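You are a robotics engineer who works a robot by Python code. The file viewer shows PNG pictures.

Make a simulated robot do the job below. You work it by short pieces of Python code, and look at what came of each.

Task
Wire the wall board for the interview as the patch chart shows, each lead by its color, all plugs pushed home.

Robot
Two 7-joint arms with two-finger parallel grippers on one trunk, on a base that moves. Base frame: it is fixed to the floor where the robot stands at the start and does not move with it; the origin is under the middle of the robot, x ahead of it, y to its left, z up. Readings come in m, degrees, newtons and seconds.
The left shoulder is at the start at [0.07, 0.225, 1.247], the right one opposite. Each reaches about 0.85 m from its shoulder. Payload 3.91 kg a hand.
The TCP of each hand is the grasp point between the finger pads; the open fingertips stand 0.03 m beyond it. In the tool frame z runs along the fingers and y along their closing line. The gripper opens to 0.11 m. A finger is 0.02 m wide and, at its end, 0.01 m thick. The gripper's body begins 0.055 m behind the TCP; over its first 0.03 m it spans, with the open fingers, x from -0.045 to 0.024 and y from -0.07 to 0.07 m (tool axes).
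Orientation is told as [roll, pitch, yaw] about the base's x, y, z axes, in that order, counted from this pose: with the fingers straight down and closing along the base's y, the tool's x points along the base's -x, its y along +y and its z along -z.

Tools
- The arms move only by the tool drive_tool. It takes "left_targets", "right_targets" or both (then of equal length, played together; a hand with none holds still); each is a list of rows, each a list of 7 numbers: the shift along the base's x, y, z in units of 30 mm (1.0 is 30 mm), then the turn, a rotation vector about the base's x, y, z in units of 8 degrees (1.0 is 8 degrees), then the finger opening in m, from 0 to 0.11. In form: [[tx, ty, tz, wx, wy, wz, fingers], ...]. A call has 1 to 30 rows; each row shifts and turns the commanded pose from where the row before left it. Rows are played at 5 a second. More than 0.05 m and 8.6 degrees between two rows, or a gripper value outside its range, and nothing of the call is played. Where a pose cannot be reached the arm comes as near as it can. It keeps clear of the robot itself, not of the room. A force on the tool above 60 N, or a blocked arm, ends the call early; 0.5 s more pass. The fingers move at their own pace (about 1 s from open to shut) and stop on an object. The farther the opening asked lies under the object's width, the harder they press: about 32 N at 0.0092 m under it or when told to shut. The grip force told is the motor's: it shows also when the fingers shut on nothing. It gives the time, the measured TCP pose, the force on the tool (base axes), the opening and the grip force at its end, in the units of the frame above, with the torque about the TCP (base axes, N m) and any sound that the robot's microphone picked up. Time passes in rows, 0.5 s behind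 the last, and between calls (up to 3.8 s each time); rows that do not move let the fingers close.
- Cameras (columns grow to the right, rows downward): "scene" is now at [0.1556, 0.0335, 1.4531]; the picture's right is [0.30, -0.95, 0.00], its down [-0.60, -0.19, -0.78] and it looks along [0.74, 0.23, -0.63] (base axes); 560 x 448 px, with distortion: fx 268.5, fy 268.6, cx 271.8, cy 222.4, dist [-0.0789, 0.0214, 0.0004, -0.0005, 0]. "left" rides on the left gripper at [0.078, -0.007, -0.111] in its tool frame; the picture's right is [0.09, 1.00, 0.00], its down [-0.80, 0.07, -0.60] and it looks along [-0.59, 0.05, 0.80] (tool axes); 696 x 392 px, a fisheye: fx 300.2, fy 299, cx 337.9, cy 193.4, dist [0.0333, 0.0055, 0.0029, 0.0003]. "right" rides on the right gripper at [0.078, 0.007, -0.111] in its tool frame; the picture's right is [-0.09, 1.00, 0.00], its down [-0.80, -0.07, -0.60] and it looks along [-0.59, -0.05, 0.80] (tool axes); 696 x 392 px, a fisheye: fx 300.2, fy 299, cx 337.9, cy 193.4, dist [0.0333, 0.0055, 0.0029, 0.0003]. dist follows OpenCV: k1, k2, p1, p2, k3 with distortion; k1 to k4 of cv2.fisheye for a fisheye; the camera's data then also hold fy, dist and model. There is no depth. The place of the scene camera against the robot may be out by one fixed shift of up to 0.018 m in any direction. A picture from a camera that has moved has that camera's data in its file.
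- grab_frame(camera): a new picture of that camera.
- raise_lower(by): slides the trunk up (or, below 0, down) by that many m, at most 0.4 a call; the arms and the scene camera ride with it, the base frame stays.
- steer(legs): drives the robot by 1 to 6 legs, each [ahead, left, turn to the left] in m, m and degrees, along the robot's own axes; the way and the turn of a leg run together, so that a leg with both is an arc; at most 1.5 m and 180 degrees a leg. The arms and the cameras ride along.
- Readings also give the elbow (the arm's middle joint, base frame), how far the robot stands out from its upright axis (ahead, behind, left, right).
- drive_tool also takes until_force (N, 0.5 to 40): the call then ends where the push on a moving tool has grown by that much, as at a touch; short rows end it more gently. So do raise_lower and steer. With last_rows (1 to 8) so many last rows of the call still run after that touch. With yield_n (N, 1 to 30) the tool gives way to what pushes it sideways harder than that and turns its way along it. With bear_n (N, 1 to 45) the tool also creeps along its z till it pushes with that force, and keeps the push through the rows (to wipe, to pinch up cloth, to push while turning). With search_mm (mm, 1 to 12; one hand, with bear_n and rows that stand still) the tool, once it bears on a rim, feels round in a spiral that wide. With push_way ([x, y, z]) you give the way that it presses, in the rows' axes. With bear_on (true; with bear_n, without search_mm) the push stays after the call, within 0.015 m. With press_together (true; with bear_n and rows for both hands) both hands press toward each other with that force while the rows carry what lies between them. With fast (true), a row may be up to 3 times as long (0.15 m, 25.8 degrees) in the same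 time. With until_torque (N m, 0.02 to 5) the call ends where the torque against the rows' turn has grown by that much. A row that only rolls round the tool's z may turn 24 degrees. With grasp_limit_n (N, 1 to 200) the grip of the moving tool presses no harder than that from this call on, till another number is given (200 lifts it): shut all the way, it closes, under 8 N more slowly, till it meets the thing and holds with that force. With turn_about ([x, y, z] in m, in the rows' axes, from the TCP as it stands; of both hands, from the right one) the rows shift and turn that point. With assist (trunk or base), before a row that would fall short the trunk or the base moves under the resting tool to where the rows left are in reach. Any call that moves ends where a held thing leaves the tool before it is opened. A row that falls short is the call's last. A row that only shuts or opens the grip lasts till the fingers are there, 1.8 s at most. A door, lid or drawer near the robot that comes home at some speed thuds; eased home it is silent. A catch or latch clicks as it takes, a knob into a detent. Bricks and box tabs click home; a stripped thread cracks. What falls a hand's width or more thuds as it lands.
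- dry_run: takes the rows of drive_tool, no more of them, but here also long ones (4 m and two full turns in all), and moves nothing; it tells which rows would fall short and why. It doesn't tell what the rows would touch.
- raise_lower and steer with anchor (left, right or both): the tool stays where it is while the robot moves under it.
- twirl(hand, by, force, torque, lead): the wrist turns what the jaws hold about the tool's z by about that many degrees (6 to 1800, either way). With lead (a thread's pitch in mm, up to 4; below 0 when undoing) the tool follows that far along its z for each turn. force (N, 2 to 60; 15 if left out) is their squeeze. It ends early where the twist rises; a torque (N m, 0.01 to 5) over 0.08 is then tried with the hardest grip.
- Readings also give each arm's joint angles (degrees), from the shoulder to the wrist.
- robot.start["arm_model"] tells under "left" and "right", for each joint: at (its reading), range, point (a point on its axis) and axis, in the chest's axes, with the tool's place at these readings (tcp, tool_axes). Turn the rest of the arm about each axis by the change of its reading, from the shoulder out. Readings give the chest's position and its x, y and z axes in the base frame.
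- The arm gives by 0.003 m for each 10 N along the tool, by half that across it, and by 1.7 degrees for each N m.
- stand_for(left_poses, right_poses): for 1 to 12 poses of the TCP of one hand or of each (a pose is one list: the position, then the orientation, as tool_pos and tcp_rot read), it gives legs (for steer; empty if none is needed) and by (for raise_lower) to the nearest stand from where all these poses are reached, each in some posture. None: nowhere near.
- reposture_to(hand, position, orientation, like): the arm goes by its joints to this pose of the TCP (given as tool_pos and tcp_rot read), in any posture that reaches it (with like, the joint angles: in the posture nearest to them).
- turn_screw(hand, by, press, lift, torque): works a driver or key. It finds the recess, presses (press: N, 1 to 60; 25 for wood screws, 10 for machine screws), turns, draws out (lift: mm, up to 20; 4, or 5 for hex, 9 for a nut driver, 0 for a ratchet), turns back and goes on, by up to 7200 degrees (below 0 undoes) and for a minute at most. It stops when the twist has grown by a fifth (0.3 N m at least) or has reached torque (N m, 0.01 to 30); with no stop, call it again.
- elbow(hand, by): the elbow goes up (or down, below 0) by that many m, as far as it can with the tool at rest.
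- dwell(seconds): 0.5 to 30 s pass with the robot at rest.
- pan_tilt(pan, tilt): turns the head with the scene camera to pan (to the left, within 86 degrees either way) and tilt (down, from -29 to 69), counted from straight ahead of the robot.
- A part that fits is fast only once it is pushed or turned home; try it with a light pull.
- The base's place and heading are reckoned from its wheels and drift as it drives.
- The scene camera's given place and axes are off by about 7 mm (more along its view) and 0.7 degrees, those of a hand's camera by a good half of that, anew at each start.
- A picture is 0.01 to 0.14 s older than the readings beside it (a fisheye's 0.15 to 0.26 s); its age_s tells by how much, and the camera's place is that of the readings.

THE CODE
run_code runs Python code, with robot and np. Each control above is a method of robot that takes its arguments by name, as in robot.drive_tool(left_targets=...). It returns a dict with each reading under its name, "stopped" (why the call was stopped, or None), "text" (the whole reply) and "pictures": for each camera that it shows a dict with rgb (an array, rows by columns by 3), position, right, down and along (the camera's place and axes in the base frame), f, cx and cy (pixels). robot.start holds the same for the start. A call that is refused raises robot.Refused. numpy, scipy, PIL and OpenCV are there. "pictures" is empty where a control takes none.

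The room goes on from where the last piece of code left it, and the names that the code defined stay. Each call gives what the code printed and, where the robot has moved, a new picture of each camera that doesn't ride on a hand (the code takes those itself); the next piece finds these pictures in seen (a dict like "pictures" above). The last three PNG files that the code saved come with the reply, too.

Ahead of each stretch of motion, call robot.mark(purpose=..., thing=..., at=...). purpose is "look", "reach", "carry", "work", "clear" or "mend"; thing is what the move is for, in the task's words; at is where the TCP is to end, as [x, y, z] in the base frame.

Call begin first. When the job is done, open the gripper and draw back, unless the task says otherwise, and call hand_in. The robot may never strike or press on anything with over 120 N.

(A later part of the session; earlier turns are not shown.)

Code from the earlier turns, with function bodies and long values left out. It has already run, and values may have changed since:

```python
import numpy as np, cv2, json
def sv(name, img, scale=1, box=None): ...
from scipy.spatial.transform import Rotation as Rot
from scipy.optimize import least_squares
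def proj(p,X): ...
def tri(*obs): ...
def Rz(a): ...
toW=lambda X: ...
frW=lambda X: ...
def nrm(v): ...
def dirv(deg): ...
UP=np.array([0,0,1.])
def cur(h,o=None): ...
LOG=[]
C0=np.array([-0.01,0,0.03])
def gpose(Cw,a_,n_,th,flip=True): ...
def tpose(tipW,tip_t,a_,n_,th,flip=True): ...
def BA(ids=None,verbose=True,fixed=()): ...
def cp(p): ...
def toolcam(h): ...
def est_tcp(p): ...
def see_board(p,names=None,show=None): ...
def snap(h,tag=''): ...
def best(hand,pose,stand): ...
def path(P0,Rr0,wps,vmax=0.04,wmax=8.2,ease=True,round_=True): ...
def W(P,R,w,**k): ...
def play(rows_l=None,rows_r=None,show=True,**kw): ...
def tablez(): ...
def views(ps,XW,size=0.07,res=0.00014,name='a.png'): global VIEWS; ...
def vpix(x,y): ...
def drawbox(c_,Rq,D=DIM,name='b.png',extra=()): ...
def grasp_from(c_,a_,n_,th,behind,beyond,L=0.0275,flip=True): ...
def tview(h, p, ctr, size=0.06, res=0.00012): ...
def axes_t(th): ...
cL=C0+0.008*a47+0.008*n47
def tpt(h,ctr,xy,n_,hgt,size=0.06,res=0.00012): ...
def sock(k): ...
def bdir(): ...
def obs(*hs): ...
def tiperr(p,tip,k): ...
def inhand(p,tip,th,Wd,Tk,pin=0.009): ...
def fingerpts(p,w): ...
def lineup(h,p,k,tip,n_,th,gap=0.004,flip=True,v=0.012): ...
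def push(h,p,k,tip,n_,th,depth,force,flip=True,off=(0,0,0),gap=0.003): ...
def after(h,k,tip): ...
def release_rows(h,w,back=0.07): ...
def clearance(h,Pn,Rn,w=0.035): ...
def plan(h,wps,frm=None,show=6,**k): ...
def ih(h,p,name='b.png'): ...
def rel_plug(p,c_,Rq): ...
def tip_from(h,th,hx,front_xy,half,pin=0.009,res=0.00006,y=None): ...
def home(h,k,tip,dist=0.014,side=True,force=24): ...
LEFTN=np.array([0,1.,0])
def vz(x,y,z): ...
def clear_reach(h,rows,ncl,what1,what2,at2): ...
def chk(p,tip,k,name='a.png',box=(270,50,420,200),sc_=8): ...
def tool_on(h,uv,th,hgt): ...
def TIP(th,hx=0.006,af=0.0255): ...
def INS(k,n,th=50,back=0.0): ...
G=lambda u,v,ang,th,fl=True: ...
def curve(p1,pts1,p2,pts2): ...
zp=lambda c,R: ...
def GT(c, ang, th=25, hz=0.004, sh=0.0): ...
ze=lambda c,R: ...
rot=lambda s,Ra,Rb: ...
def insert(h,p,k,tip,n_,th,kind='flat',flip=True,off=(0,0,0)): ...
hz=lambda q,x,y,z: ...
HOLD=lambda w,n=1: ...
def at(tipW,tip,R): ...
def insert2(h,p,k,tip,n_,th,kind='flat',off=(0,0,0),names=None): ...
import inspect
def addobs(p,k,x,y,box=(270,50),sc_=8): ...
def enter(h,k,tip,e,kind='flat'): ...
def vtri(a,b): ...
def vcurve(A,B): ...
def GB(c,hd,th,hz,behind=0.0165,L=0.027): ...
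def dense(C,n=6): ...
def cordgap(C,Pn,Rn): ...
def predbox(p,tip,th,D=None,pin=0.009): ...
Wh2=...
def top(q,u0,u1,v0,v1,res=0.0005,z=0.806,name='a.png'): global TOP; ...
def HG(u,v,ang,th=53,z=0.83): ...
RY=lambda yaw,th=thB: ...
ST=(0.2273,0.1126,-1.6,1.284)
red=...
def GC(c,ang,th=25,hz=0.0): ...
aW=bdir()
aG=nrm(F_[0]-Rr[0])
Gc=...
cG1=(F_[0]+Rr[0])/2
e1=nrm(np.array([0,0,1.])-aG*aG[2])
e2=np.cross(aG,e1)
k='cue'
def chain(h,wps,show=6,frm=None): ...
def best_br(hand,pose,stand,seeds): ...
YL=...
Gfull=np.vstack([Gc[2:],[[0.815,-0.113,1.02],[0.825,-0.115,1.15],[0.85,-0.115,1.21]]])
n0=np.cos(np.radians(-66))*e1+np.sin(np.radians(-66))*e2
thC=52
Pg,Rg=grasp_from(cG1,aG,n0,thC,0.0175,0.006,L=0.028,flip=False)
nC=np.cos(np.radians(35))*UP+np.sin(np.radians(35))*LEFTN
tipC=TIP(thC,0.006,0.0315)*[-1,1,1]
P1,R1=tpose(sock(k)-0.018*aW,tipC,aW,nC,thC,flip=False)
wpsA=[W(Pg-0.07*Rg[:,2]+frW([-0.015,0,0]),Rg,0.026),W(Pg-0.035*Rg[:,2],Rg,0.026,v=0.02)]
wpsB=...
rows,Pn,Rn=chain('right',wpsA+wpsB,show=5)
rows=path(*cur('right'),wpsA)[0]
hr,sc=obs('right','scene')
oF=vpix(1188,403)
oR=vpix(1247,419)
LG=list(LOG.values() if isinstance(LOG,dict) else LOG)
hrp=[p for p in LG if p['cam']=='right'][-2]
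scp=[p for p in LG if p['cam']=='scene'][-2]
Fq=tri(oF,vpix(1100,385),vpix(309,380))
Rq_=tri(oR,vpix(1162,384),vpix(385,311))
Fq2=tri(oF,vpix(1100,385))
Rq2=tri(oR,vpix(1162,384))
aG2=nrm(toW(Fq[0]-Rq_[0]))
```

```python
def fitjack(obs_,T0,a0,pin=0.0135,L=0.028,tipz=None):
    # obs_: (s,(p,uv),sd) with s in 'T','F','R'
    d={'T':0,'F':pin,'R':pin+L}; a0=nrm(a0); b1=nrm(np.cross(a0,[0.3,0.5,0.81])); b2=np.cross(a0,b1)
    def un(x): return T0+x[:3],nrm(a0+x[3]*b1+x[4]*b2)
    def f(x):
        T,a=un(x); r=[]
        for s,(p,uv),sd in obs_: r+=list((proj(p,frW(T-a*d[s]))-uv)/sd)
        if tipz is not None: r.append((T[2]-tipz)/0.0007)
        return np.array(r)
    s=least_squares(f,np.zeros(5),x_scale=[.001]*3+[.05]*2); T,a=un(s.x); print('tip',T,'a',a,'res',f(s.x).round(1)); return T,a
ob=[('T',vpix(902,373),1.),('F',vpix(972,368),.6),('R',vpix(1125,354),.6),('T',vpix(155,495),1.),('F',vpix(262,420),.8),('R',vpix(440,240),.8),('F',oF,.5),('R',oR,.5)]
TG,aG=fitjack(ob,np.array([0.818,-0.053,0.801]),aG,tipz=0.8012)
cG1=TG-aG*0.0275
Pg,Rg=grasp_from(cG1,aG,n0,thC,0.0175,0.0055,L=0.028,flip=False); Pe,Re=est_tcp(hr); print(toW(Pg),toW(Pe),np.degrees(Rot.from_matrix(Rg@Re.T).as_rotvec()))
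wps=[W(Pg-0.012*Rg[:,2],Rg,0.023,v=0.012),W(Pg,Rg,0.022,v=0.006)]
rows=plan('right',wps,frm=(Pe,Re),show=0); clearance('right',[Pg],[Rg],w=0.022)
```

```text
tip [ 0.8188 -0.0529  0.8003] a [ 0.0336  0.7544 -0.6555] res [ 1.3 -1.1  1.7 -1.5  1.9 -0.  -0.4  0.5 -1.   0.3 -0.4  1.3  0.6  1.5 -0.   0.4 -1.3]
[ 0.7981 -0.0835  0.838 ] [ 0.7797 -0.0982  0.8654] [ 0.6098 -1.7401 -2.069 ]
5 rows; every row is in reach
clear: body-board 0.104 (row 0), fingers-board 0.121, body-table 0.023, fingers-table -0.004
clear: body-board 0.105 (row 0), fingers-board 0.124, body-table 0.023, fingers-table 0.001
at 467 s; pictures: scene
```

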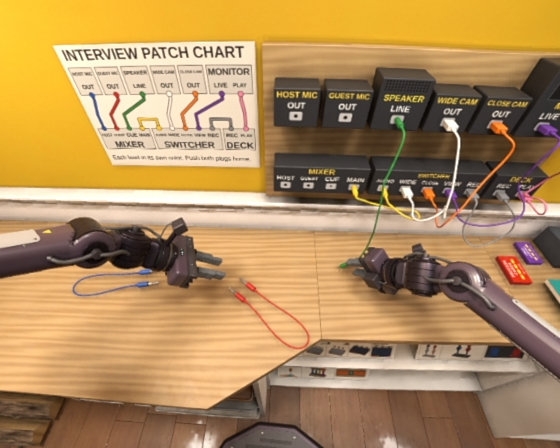

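```python
Pg,Rg=grasp_from(cG1,aG,n0,thC,0.0183,0.0052,L=0.028,flip=False)
wps=[W(Pg-0.012*Rg[:,2]+[0,0,0.001],Rg,0.021,v=0.012),W(Pg+[0,0,0.0005],Rg,0.021,v=0.006)]
o=play(rows_r=path(Pe,Re,wps)[0]+HOLD(0.021))
hr,sc=obs('right','scene')
views([cp(sc),cp(hr)],cG1,size=0.08,res=0.0001,name='a.png'); ih('right',hr)
Pe,Re=est_tcp(hr); C0u=C0*[-1,1,1]; x=Re.T@(frW(cG1)-Pe)-C0u; at_=Re.T@frW(aG); print(x,at_)
```

```text
t=467.7 stopped=None
 right W=[ 0.7963 -0.0848  0.84  ] rpy=[-45.2, 10.6, 148.7] F=[-0.5  0.1 -1. ] M=[0.01 0.01 0.  ] w=0.0212 g=0.1 q=[26, 45, -48, 87, -28, -15, -54]
 right joints allow a turn about the tool's z of: [240.0, -160.0]
[[], ['host', 'guest', 'cue', 'hostmic', 'guestmic']]
[-0.0061  0.0006  0.0018] [-0.618  -0.0025  0.7862]
at 468 s; pictures: scene, a.png, b.png
```

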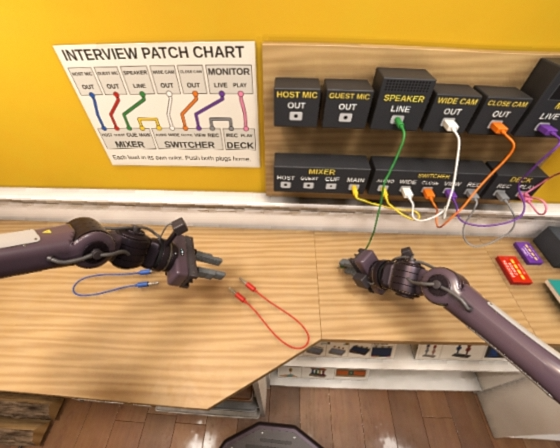

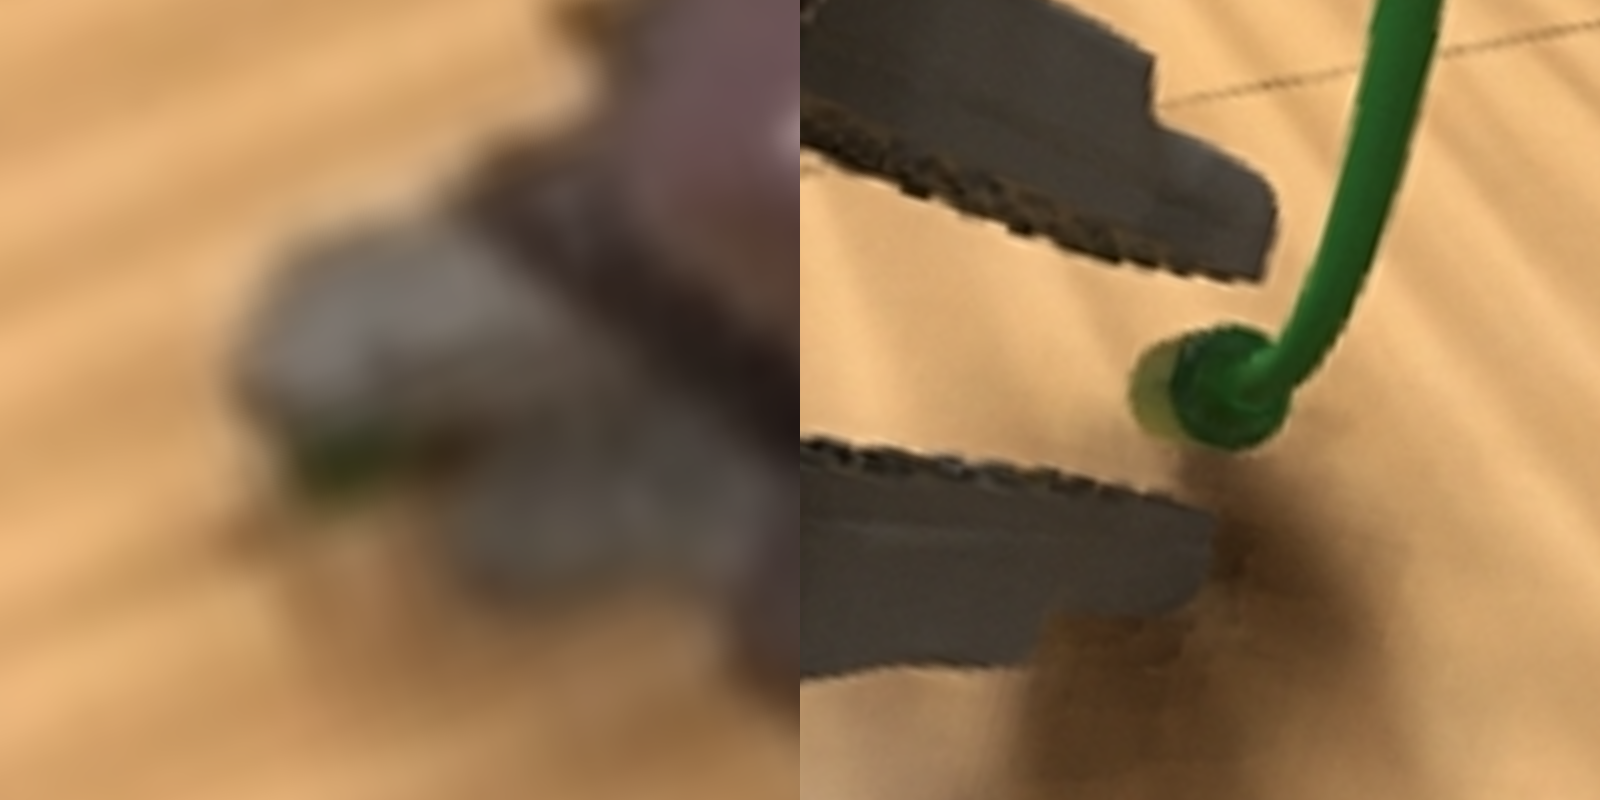

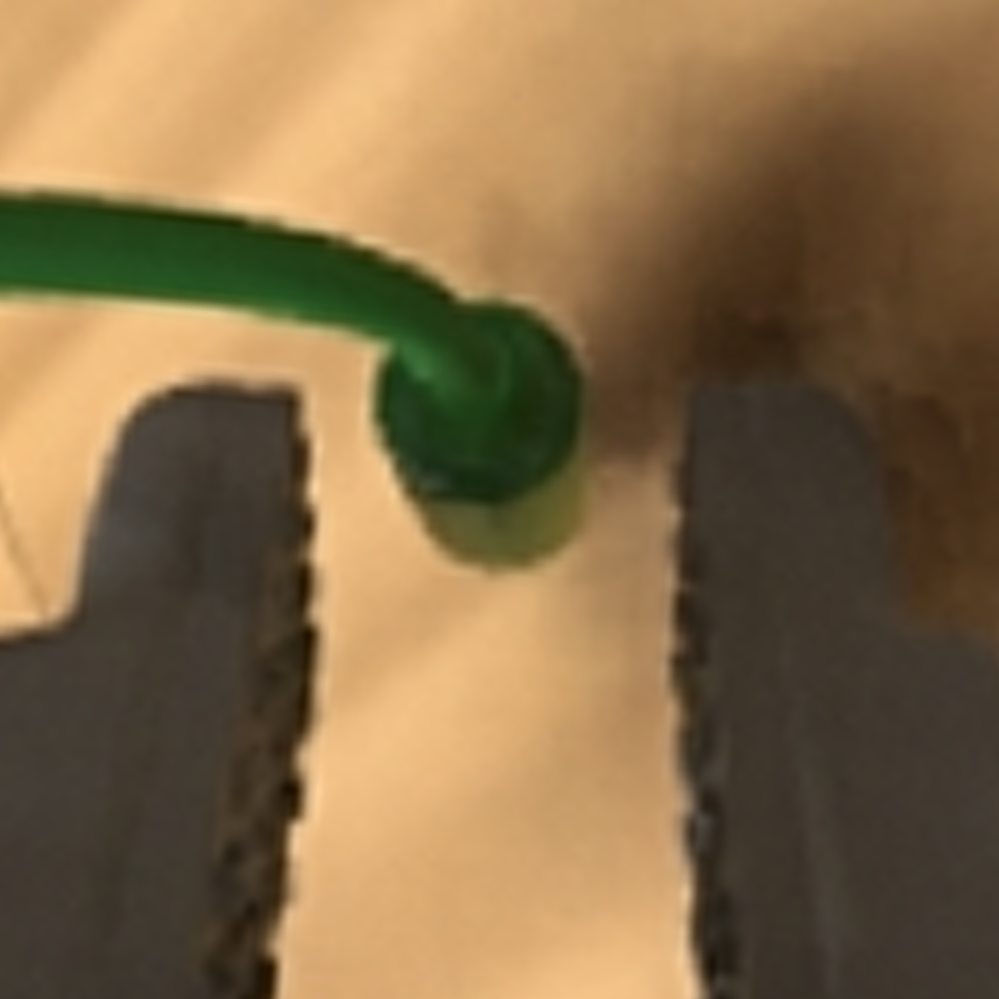

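```python
d=Re@np.array([0.0008,0.0003,0.0018])
o=play(rows_r=[list(map(float,np.r_[d/0.03,0,0,0,0.021]))]+HOLD(0.0,4))
hr,sc=obs('right','scene')
views([cp(sc),cp(hr)],cG1,size=0.08,res=0.0001,name='a.png'); ih('right',hr)
Pe,Re=est_tcp(hr); x=Re.T@(frW(cG1)-Pe)-C0u; at_=Re.T@frW(aG); print(x,at_); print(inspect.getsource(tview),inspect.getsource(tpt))
```

```text
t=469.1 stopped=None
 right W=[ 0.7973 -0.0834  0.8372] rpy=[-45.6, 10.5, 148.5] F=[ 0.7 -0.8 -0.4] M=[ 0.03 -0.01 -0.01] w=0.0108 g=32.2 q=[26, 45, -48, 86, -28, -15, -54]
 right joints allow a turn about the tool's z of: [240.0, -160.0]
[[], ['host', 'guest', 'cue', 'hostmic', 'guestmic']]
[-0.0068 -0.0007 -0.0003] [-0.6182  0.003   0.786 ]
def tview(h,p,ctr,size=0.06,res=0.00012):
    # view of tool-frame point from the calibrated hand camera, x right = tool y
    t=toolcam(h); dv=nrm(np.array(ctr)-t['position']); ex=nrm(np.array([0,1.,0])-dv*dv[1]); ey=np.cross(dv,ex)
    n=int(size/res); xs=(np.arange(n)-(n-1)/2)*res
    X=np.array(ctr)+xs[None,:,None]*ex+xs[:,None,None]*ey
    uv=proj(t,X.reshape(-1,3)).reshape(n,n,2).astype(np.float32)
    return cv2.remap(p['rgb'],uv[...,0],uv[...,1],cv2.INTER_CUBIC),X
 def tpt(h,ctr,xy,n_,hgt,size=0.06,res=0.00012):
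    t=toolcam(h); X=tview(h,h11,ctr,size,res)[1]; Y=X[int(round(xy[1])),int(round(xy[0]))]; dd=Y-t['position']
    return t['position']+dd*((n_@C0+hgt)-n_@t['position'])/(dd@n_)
at 469 s; pictures: scene, a.png, b.png
```

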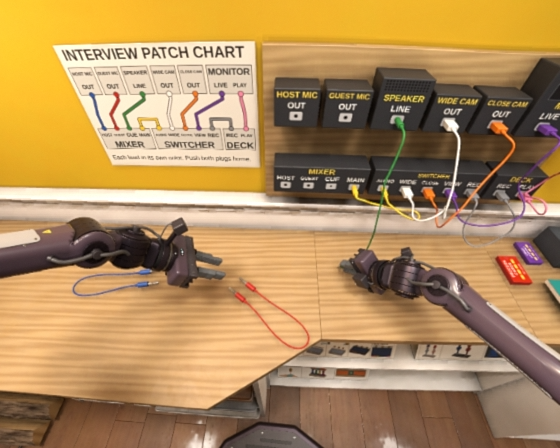

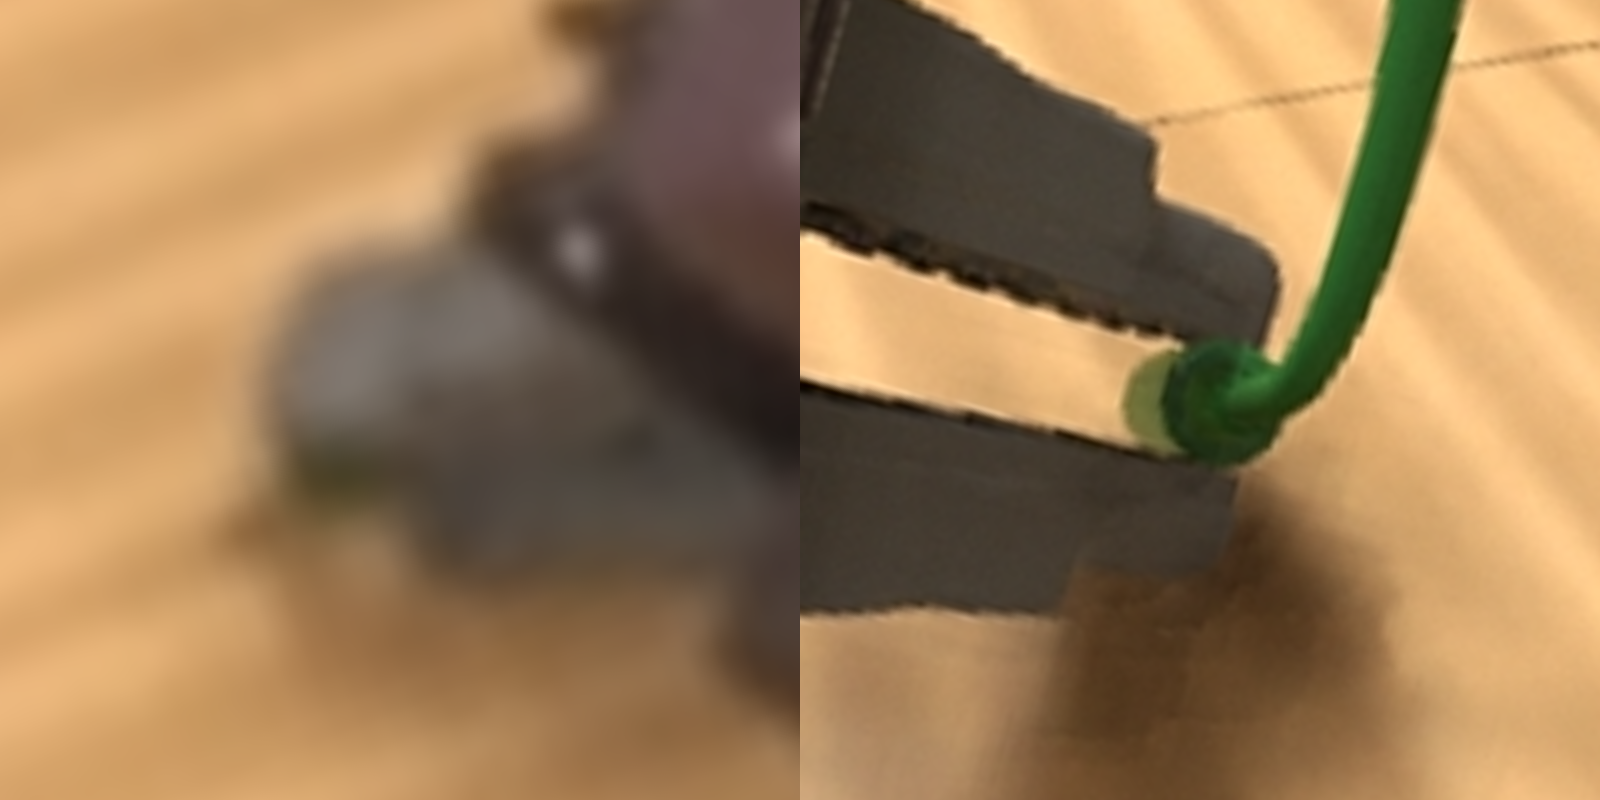

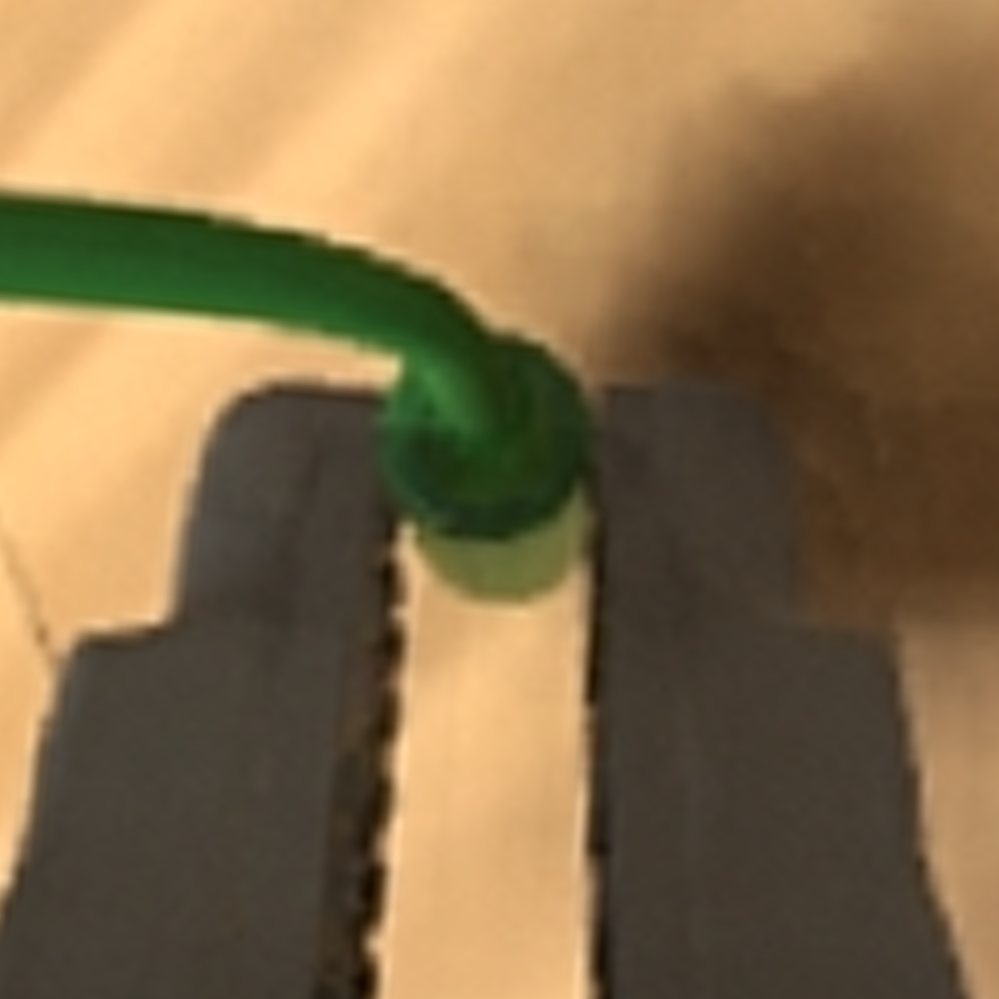

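```python
t_=toolcam('right'); XX=tview('right',hr,cL,0.06,0.00006)[1]
def tray(xy): return nrm(XX[int(round(xy[1])),int(round(xy[0]))]-t_['position'])
ct=x+C0u; a0=at_
def ona(xy,s): r_=tray(xy); return t_['position']+r_*((ct+a0*s-t_['position'])@a0)/(r_@a0)
Xr,Xf=ona((487,437),-0.014),ona((503,516.5),0.014); aT=nrm(Xf-Xr); thC=np.degrees(np.arctan2(aT[2],-aT[0])); print(Xr,Xf,aT,thC)
dv=nrm(cL-t_['position']); print('radius',103*0.00006*((Xr-t_['position'])@dv)/np.linalg.norm(cL-t_['position']))
aT[1]*=0.5; aT=nrm(aT); tipC=Xf+aT*0.0135; print(tipC)
def RI(aT,n_w,h_dir=np.array([0,0,-1.])):
    # tool rotation that maps the in-hand axis aT to the socket axis, with the wrist on the side n_w
    nT=nrm(h_dir-aT*(aT@h_dir)); a=frW(bdir()); n=nrm(frW(n_w)-a*(a@frW(n_w)))
    return np.c_[a,n,np.cross(a,n)]@np.c_[aT,nT,np.cross(aT,nT)].T
for roll in (15,25,35):
    nC=np.cos(np.radians(roll))*UP+np.sin(np.radians(roll))*LEFTN; R1=RI(aT,nC); P1=at(sock(k)-0.018*aW,tipC,R1)[0]
    wps=[W(*at([0.79,-0.04,0.85],tipC,rot(0.1,Re,R1)),0,v=0.025),W(*at([0.80,0.0,0.96],tipC,rot(0.65,Re,R1)),0),W(*at(sock(k)-0.05*aW-[0,0,0.005],tipC,R1),0),W(P1,R1,0,v=0.014)]
    print(roll,best('right',(P1,R1),ST)); chain('right',wps+[W(P1+frW(0.036*aW),R1,0)],show=30,frm=(Pe,Re))
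```

```text
[ 0.0114 -0.0003  0.0184] [-0.0054 -0.      0.0408] [-0.5996  0.009   0.8003] 53.15822476113949
radius 0.005602774603070607
[-0.0135  0.      0.0516]
15 (36, [35, 23, -53, 103, 31, -78, 13])
19 every row is in reach
0 [ 26  45 -48  86 -28 -15 -54] 0.0 elb [ 0.39 -0.32  1.09]
19 [ 35  15 -47  95  34 -74   3] 0.0 elb [ 0.47 -0.19  1.05]
25 (31, [47, 28, -67, 101, 26, -84, 22])
19 every row is in reach
0 [ 26  45 -48  86 -28 -15 -54] 0.0 elb [ 0.39 -0.32  1.09]
15 [ 32  12 -60 101  84 -69 -49] 0.0142 elb [ 0.45 -0.17  1.04]
16 [ 28   1 -49  98  84 -61 -57] 0.0171 elb [ 0.44 -0.12  1.02]
19 [ 33  -2 -42  86  68 -61 -44] 0.0 elb [ 0.46 -0.1   1.04]
35 (26, [56, 29, -75, 100, 4, -89, 42])
18 every row is in reach
0 [ 26  45 -48  86 -28 -15 -54] 0.0 elb [ 0.39 -0.32  1.09]
18 [ 30 -11 -37  82  73 -48 -61] 0.0 elb [ 0.45 -0.06  1.04]
at 469 s; pictures: scene
```

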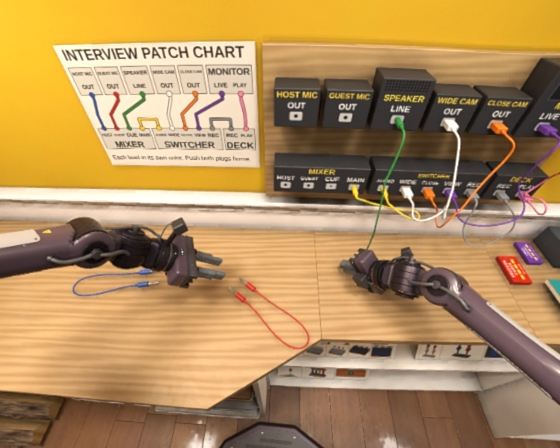

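```python
nC=np.cos(np.radians(17))*UP+np.sin(np.radians(17))*LEFTN; R1=RI(aT,nC); P1=at(sock(k)-0.018*aW,tipC,R1)[0]
wps=[W(*at([0.79,-0.04,0.85],tipC,rot(0.1,Re,R1)),0,v=0.025),W(*at([0.80,0.0,0.96],tipC,rot(0.65,Re,R1)),0),W(*at(sock(k)-0.05*aW-[0,0,0.005],tipC,R1),0),W(P1,R1,0,v=0.014)]
rows=plan('right',wps,frm=(Pe,Re),show=0)
robot.mark(purpose='carry',thing='second green plug to MIXER CUE',at=list(map(float,P1)))
o=play(rows_r=rows+HOLD(0.0))
hr,hl,sc=obs('right','left','scene'); print(tiperr(hr,tipC,k)); chk(hr,tipC,k,box=(270,90,420,210)); sv('b.png',hr['rgb'],2); ih('right',hr,'c.png')
```

```text
18 rows; every row is in reach
clear: body-board 0.086 (row 18), fingers-board 0.039, body-table 0.022, fingers-table -0.004
t=473.3 stopped=None
 right W=[ 0.8378 -0.0019  1.0534] rpy=[-26.9, -50.0, 34.9] F=[0.2 0.8 0. ] M=[-0.02  0.01 -0.03] w=0.0108 g=32.1 q=[34, 14, -54, 99, 63, -75, -21]
 right joints allow a turn about the tool's z of: [70.0, -350.0]
[['host', 'guest'], [], ['host', 'guest', 'hostmic', 'guestmic']]
[-0.0173  0.0006 -0.0011]
at 473 s; pictures: scene, a.png, b.png, c.png
```

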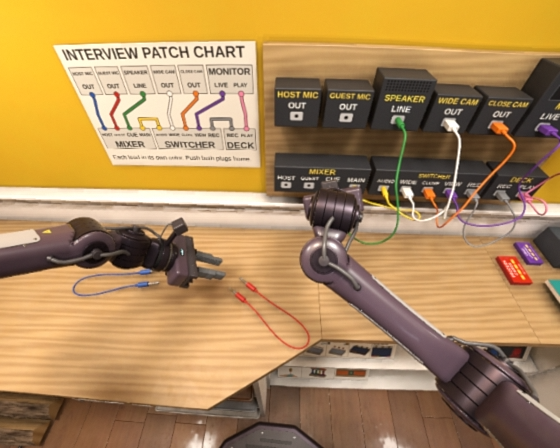

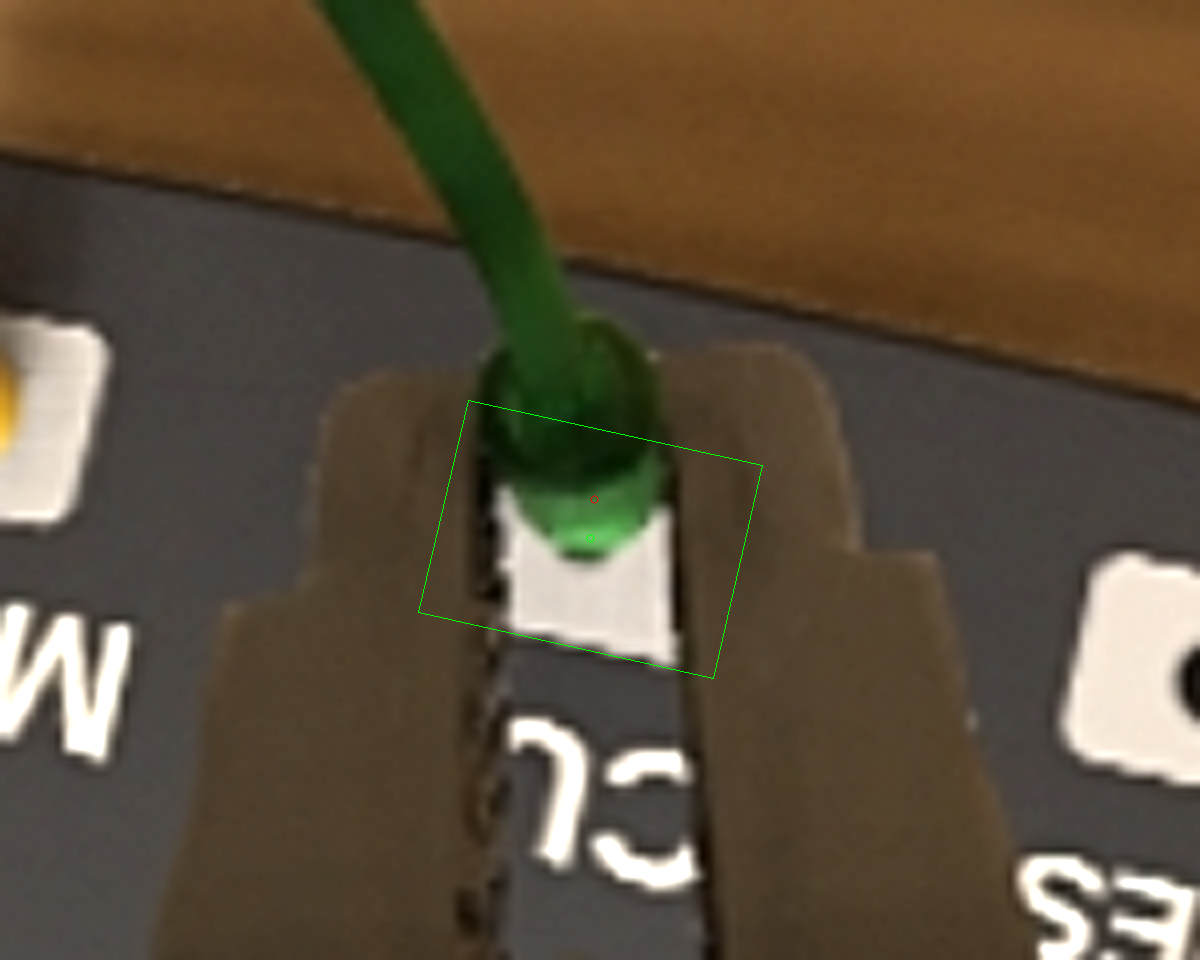

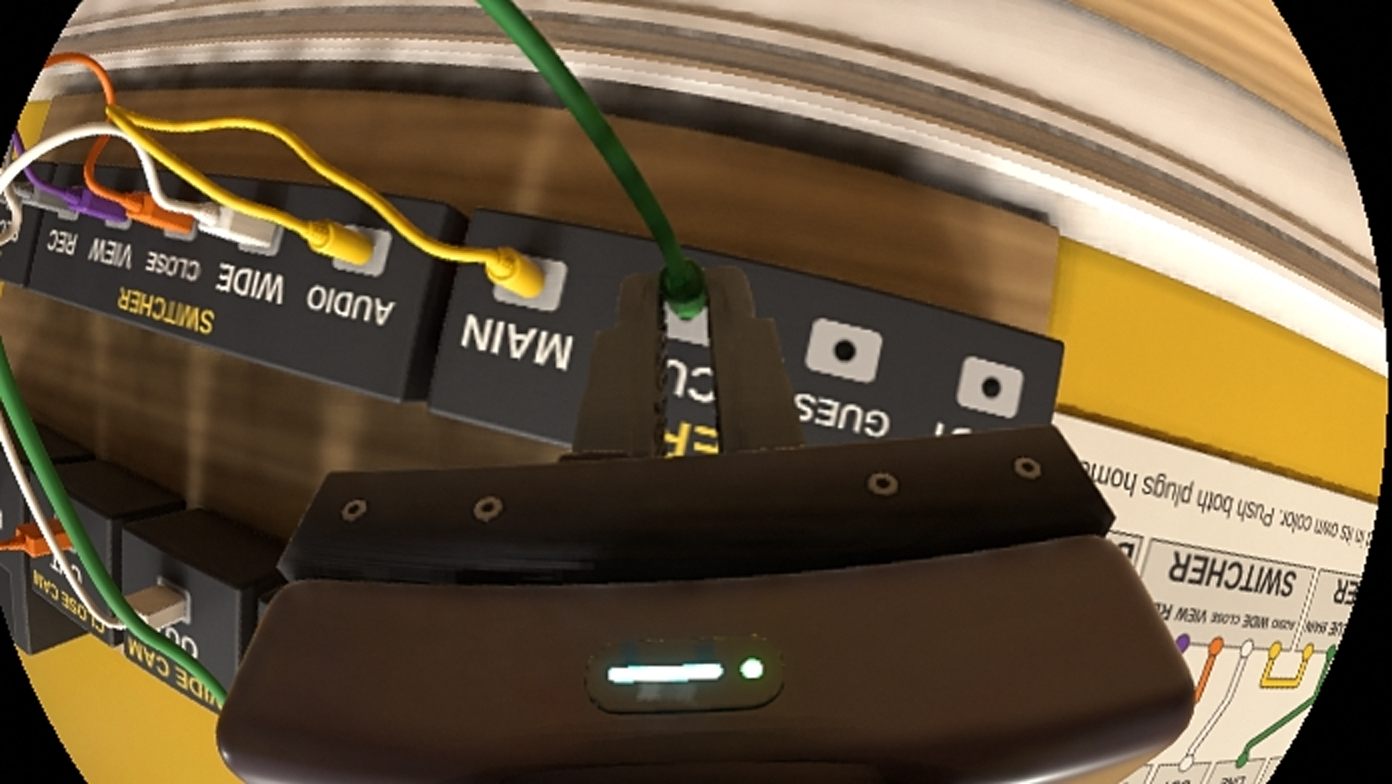

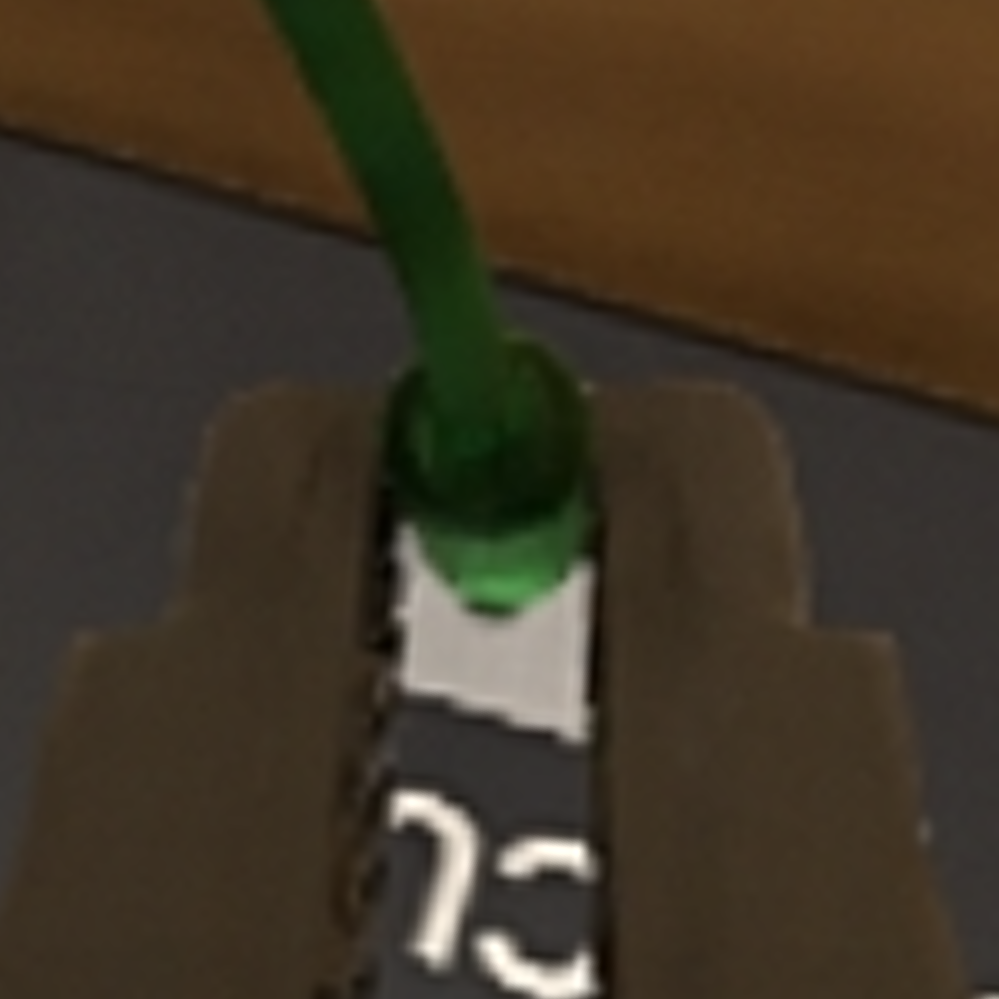

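```python
def insert3(h,p,k,tip,R,kind='mini',off=(0,0,0),what=None,box=(270,50,420,200)):
    pin=dict(flat=0.009,mini=0.014,big=0.03)[kind]; aW=bdir(); Sx=sock(k)+np.array(off)
    robot.mark(purpose='work',thing=what or 'plug into '+k,at=list(map(float,at(Sx+pin*aW,tip,R)[0])))
    o=play(**{'rows_'+h[0]:path(*est_tcp(p),[W(*at(Sx-0.005*aW,tip,R),0,v=0.008)])[0]},show=False)
    p1=snap(h); see_board(p1); BA(verbose=False); e=tiperr(p1,tip,k)-np.array(off); print('lined up',e); chk(p1,tip,k,name='b.png',box=box)
    return enter(h,k,tip,e,kind)
hr=insert3('right',hr,k,tipC,R1,'mini',what='green plug into MIXER CUE',box=(270,90,420,210))
```

```text
lined up [-0.0045  0.0006  0.0006]
t=477.0 stopped=stopped in row 11 (right hand): the force on the tool changed by as much as was asked; the commanded pose now lies on the row's line, as far along as the tool got
 right W=[ 0.8644 -0.0033  1.0546] rpy=[-26.1, -49.9, 34.4] F=[-1.7  0.4 -0.4] M=[0.01 0.04 0.01] w=0.0108 g=32.4 q=[33, 9, -46, 94, 55, -72, -20]
 right joints allow a turn about the tool's z of: [60.0, -340.0] | stopped in row 11 (right hand): the force on the tool changed by as much as was asked; the commanded pose now lies on the row's line, as far along as the tool got
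['host', 'guest']
tip err [ 0.0088 -0.0002  0.0001]
t=478.9 stopped=None
 right W=[ 0.8704 -0.0028  1.0541] rpy=[-26.0, -49.8, 34.1] F=[-15.5  -0.7   1.7] M=[ 0.02  0.2  -0.11] w=0.0107 g=32.0 q=[33, 8, -44, 92, 52, -71, -20]
 right joints allow a turn about the tool's z of: [50.0, -340.0] | heard: snap
t=479.8 stopped=None
 right W=[ 0.8693 -0.0032  1.0542] rpy=[-26.5, -50.5, 34.8] F=[4.1 2.1 1.1] M=[-0.   -0.09  0.03] w=0.0107 g=31.8 q=[33, 9, -46, 94, 54, -70, -20]
 right joints allow a turn about the tool's z of: [50.0, -340.0]
['host', 'guest']
tip err [0.015  0.0003 0.0001]
at 480 s; pictures: scene, b.png, a.png
```

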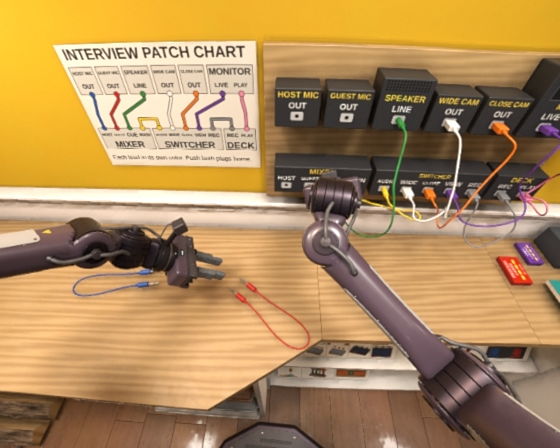

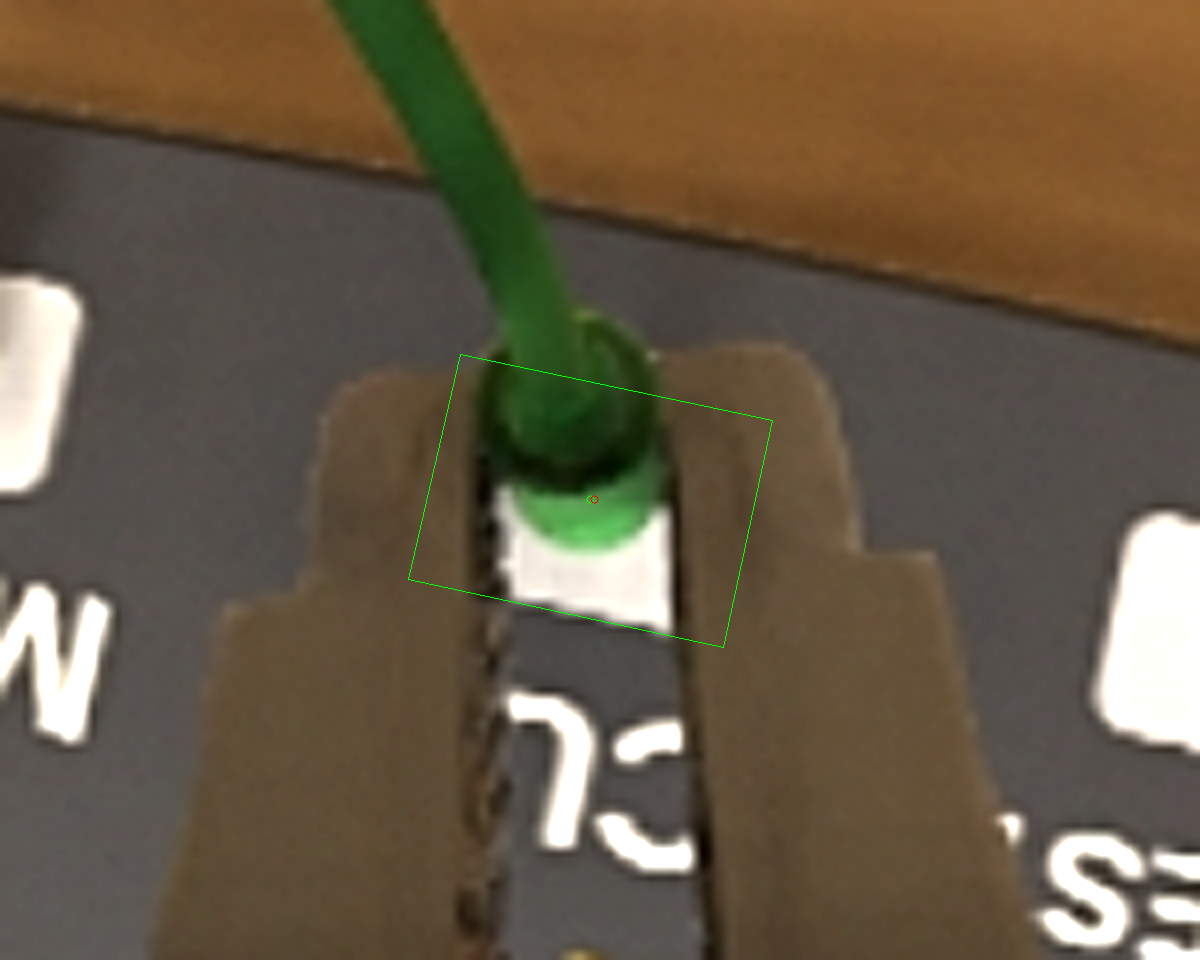

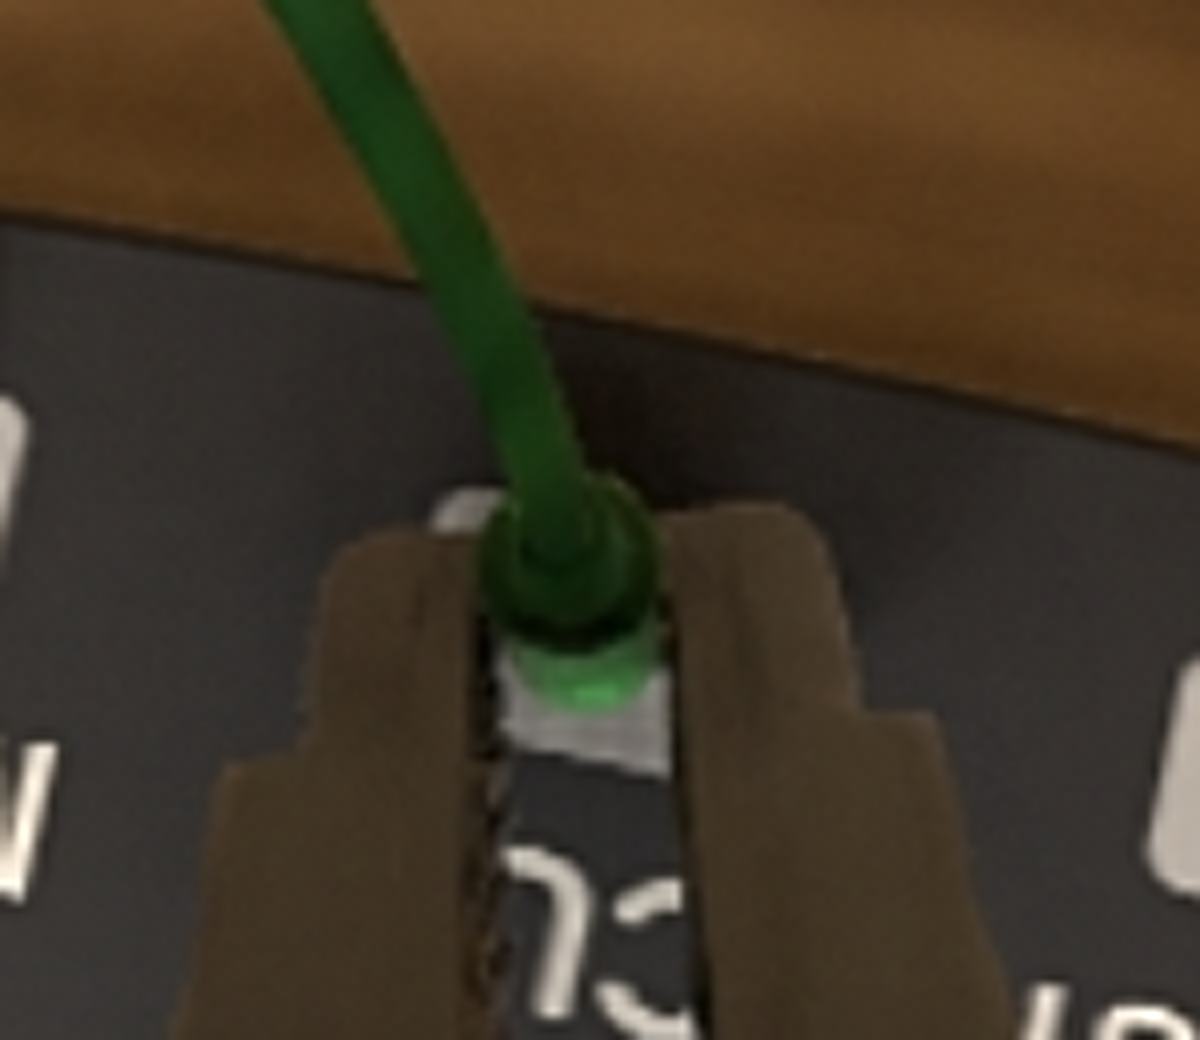

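```python
cR1=(red[1]+red[2])/2; cR2=(red[4]+red[5])/2; print(cR1,cR2,[np.degrees(np.arctan2(*(red[i]-red[i+2])[1::-1])) for i in (0,3)])
for th in (53,58):
    print(th,[(a,best('left',GB(cR2,a,th,0.001,L=0.028),ST)) for a in (52,42,34)])
NR=lambda r_: np.cos(np.radians(r_))*UP+np.sin(np.radians(r_))*LEFTN
print([(r_,best('left',INS('guest',NR(r_),55),ST)) for r_ in (0,30,60)])
print([(r_,best('right',INS('guestmic',NR(r_),55),ST)) for r_ in (0,-20,-40)])
print([(a,best('left',gpose(np.array([0.67,0.31,0.87]),dirv(a),UP,55),ST)) for a in (20,0,-20)])
views([cp(hr),cp(sc)],[0.81,-0.06,1.05],size=0.3,res=0.0004,name='a.png')
```

```text
[0.7387 0.1869 0.807 ] [0.7056 0.2118 0.807 ] [np.float64(52.41992027993235), np.float64(52.21145852721498)]
53 [(52, (9, [37, 17, -81, 82, -15, -106, -44])), (42, (14, [40, 21, -87, 88, -18, -101, -43])), (34, (18, [45, 25, -94, 93, -19, -96, -43]))]
58 [(52, (6, [39, 14, -86, 79, -16, -108, -40])), (42, (11, [43, 19, -92, 86, -19, -103, -38])), (34, (16, [47, 22, -100, 90, -19, -99, -38]))]
[(0, (33, [63, 10, -70, 81, -39, -72, -72])), (30, (46, [64, 24, -77, 91, -21, -52, -55])), (60, (50, [48, 29, -69, 93, 2, -32, -57]))]
[(0, (21, [46, -1, -8, 100, -52, -91, -121])), (-20, (24, [94, 44, -76, 101, -59, -29, -36])), (-40, (37, [81, 51, -65, 104, -46, -24, -34]))]
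[(20, (24, [64, 46, -109, 119, -57, -89, -7])), (0, (20, [15, 62, -79, 123, 48, -48, -134])), (-20, (20, [27, 76, -86, 123, 24, -28, -120]))]
at 480 s; pictures: a.png
```

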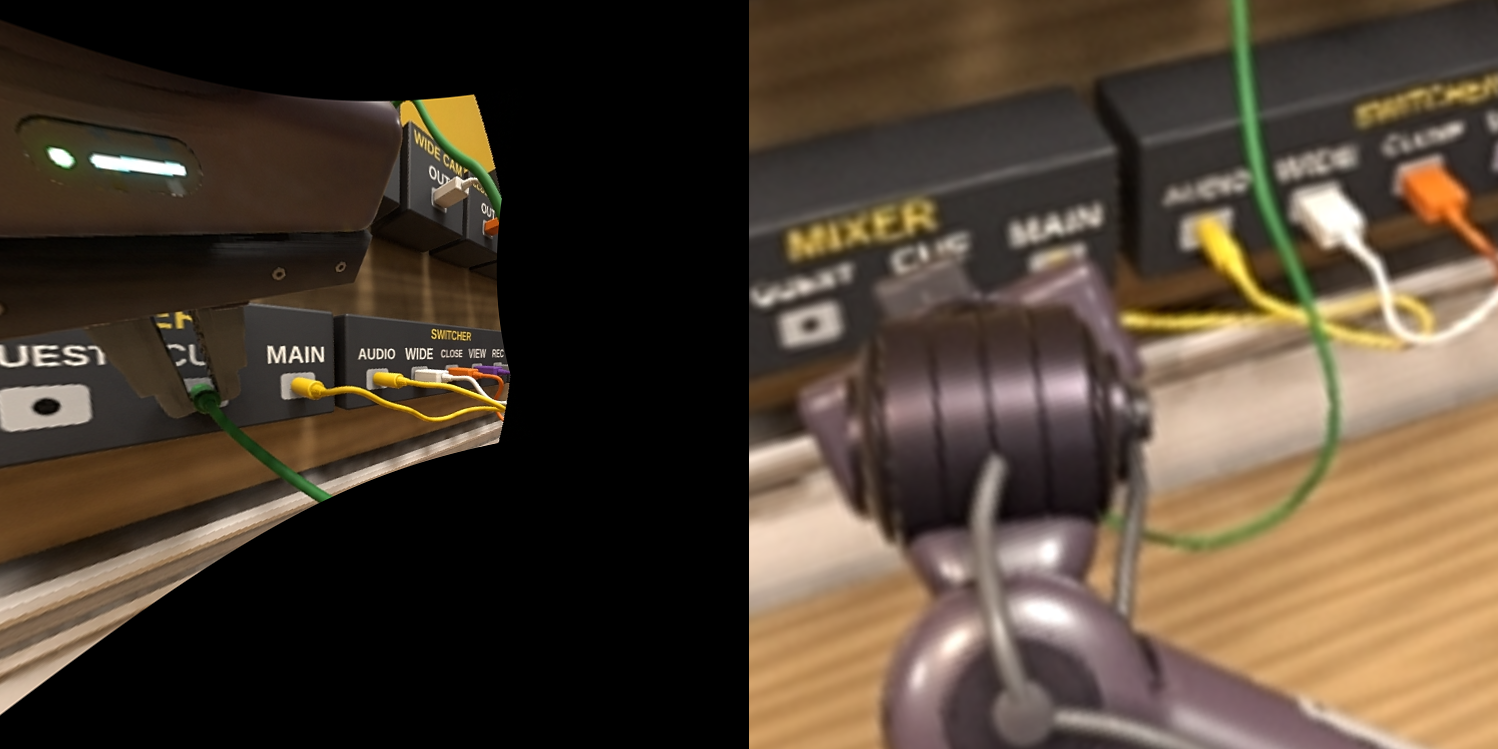

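```python
Pc,Rc=cur('right'); Rw=RY(52,55); Pw=frW([0.655,-0.09,0.97])
wR=[W(Pc,Rc,0.028,n=3),W(Pc-0.035*Rc[:,2],Rc,0.028,v=0.018),W(Pc-0.08*Rc[:,2]+frW([-0.025,0,0]),Rc,0.028),W(frW([0.70,-0.05,1.07]),rot(0.5,Rc@Rz(np.radians(-80)),Rw@Rz(np.radians(80))),0.028,tw=-80),W(Pw,Rw,0.028,tw=-80)]
rowsR,Pn,Rn=chain('right',wR,show=4); clearance('right',Pn,Rn)
Gl=np.array([[0.865,-0.008,1.035],[0.83,-0.02,1.01],[0.79,-0.05,0.98],[0.78,-0.10,1.0],[0.80,-0.125,1.08],[0.835,-0.12,1.18],[0.865,-0.115,1.215]]); print(cordgap(Gl,Pn,Rn))
yawL=42; thR=54
PgL,RgL=gpose(np.r_[cR2[:2],tablez()+0.0005]-dirv(52)*0.003,dirv(yawL),UP,thR)
preL=PgL+frW(-0.018*dirv(yawL)+np.array([0,0,0.025]))
wL=[W(preL+frW([-0.015,0.01,0.04]),RY(yawL-25,thR),0.03),W(preL,RgL,0.03,v=0.02)]
rowsL,PnL,RnL=chain('left',wL,show=3); clearance('left',PnL,RnL)
```

```text
32 every row is in reach
0 [ 33  10 -46  93  50 -71 -16] 0.0 elb [ 0.46 -0.16  1.04]
4 [ 37  16 -52  98  44 -77  -4] 0.0 elb [ 0.47 -0.2   1.06]
8 [ 43  32 -64 119  36 -90   7] 0.0 elb [ 0.47 -0.27  1.09]
12 [ 17  28 -38 128  17 -79 -26] 0.0 elb [ 0.38 -0.25  1.03]
16 [ -4   5  -8 134 -22 -72 -57] 0.0 elb [ 0.29 -0.14  0.98]
20 [  0  11   7 133 -73 -57 -43] 0.0 elb [ 0.31 -0.18  0.99]
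24 [ -7  47  -2 133 -49 -31 -65] 0.0 elb [ 0.28 -0.34  1.08]
28 [-11  65  -8 129 -34 -13 -94] 0.0 elb [ 0.27 -0.39  1.15]
32 [  -4   77  -24  123  -23    2 -124] 0.0 elb [ 0.29 -0.41  1.21]
clear: body-board 0.054 (row 0), fingers-board 0.006, body-table 0.165, fingers-table 0.145
[0.008 0.008 0.008 0.008 0.008 0.015 0.048 0.074 0.075 0.076 0.077 0.079 0.08  0.081 0.082 0.082 0.081 0.081 0.081 0.082 0.08  0.077 0.075 0.073
 0.072 0.072 0.073 0.074 0.077 0.079 0.083 0.087 0.092]
14 every row is in reach
0 [  79   67 -109  103  -22   16 -122] 0.0 elb [0.44 0.59 1.25]
3 [  55   70  -92  116  -11  -13 -113] 0.0 elb [0.41 0.6  1.21]
6 [  38   63  -85  122   10  -43 -115] 0.0 elb [0.41 0.58 1.16]
9 [  41   41 -104  115   68  -68 -142] 0.0 elb [0.46 0.51 1.1 ]
12 [  61   25 -122  106   40 -101  -85] 0.0 elb [0.55 0.44 1.14]
14 [  49   21 -104   94   23 -107  -71] 0.0 elb [0.52 0.41 1.09]
clear: body-board 0.128 (row 0), fingers-board 0.158, body-table 0.048, fingers-table 0.027
at 480 s; pictures: scene
```

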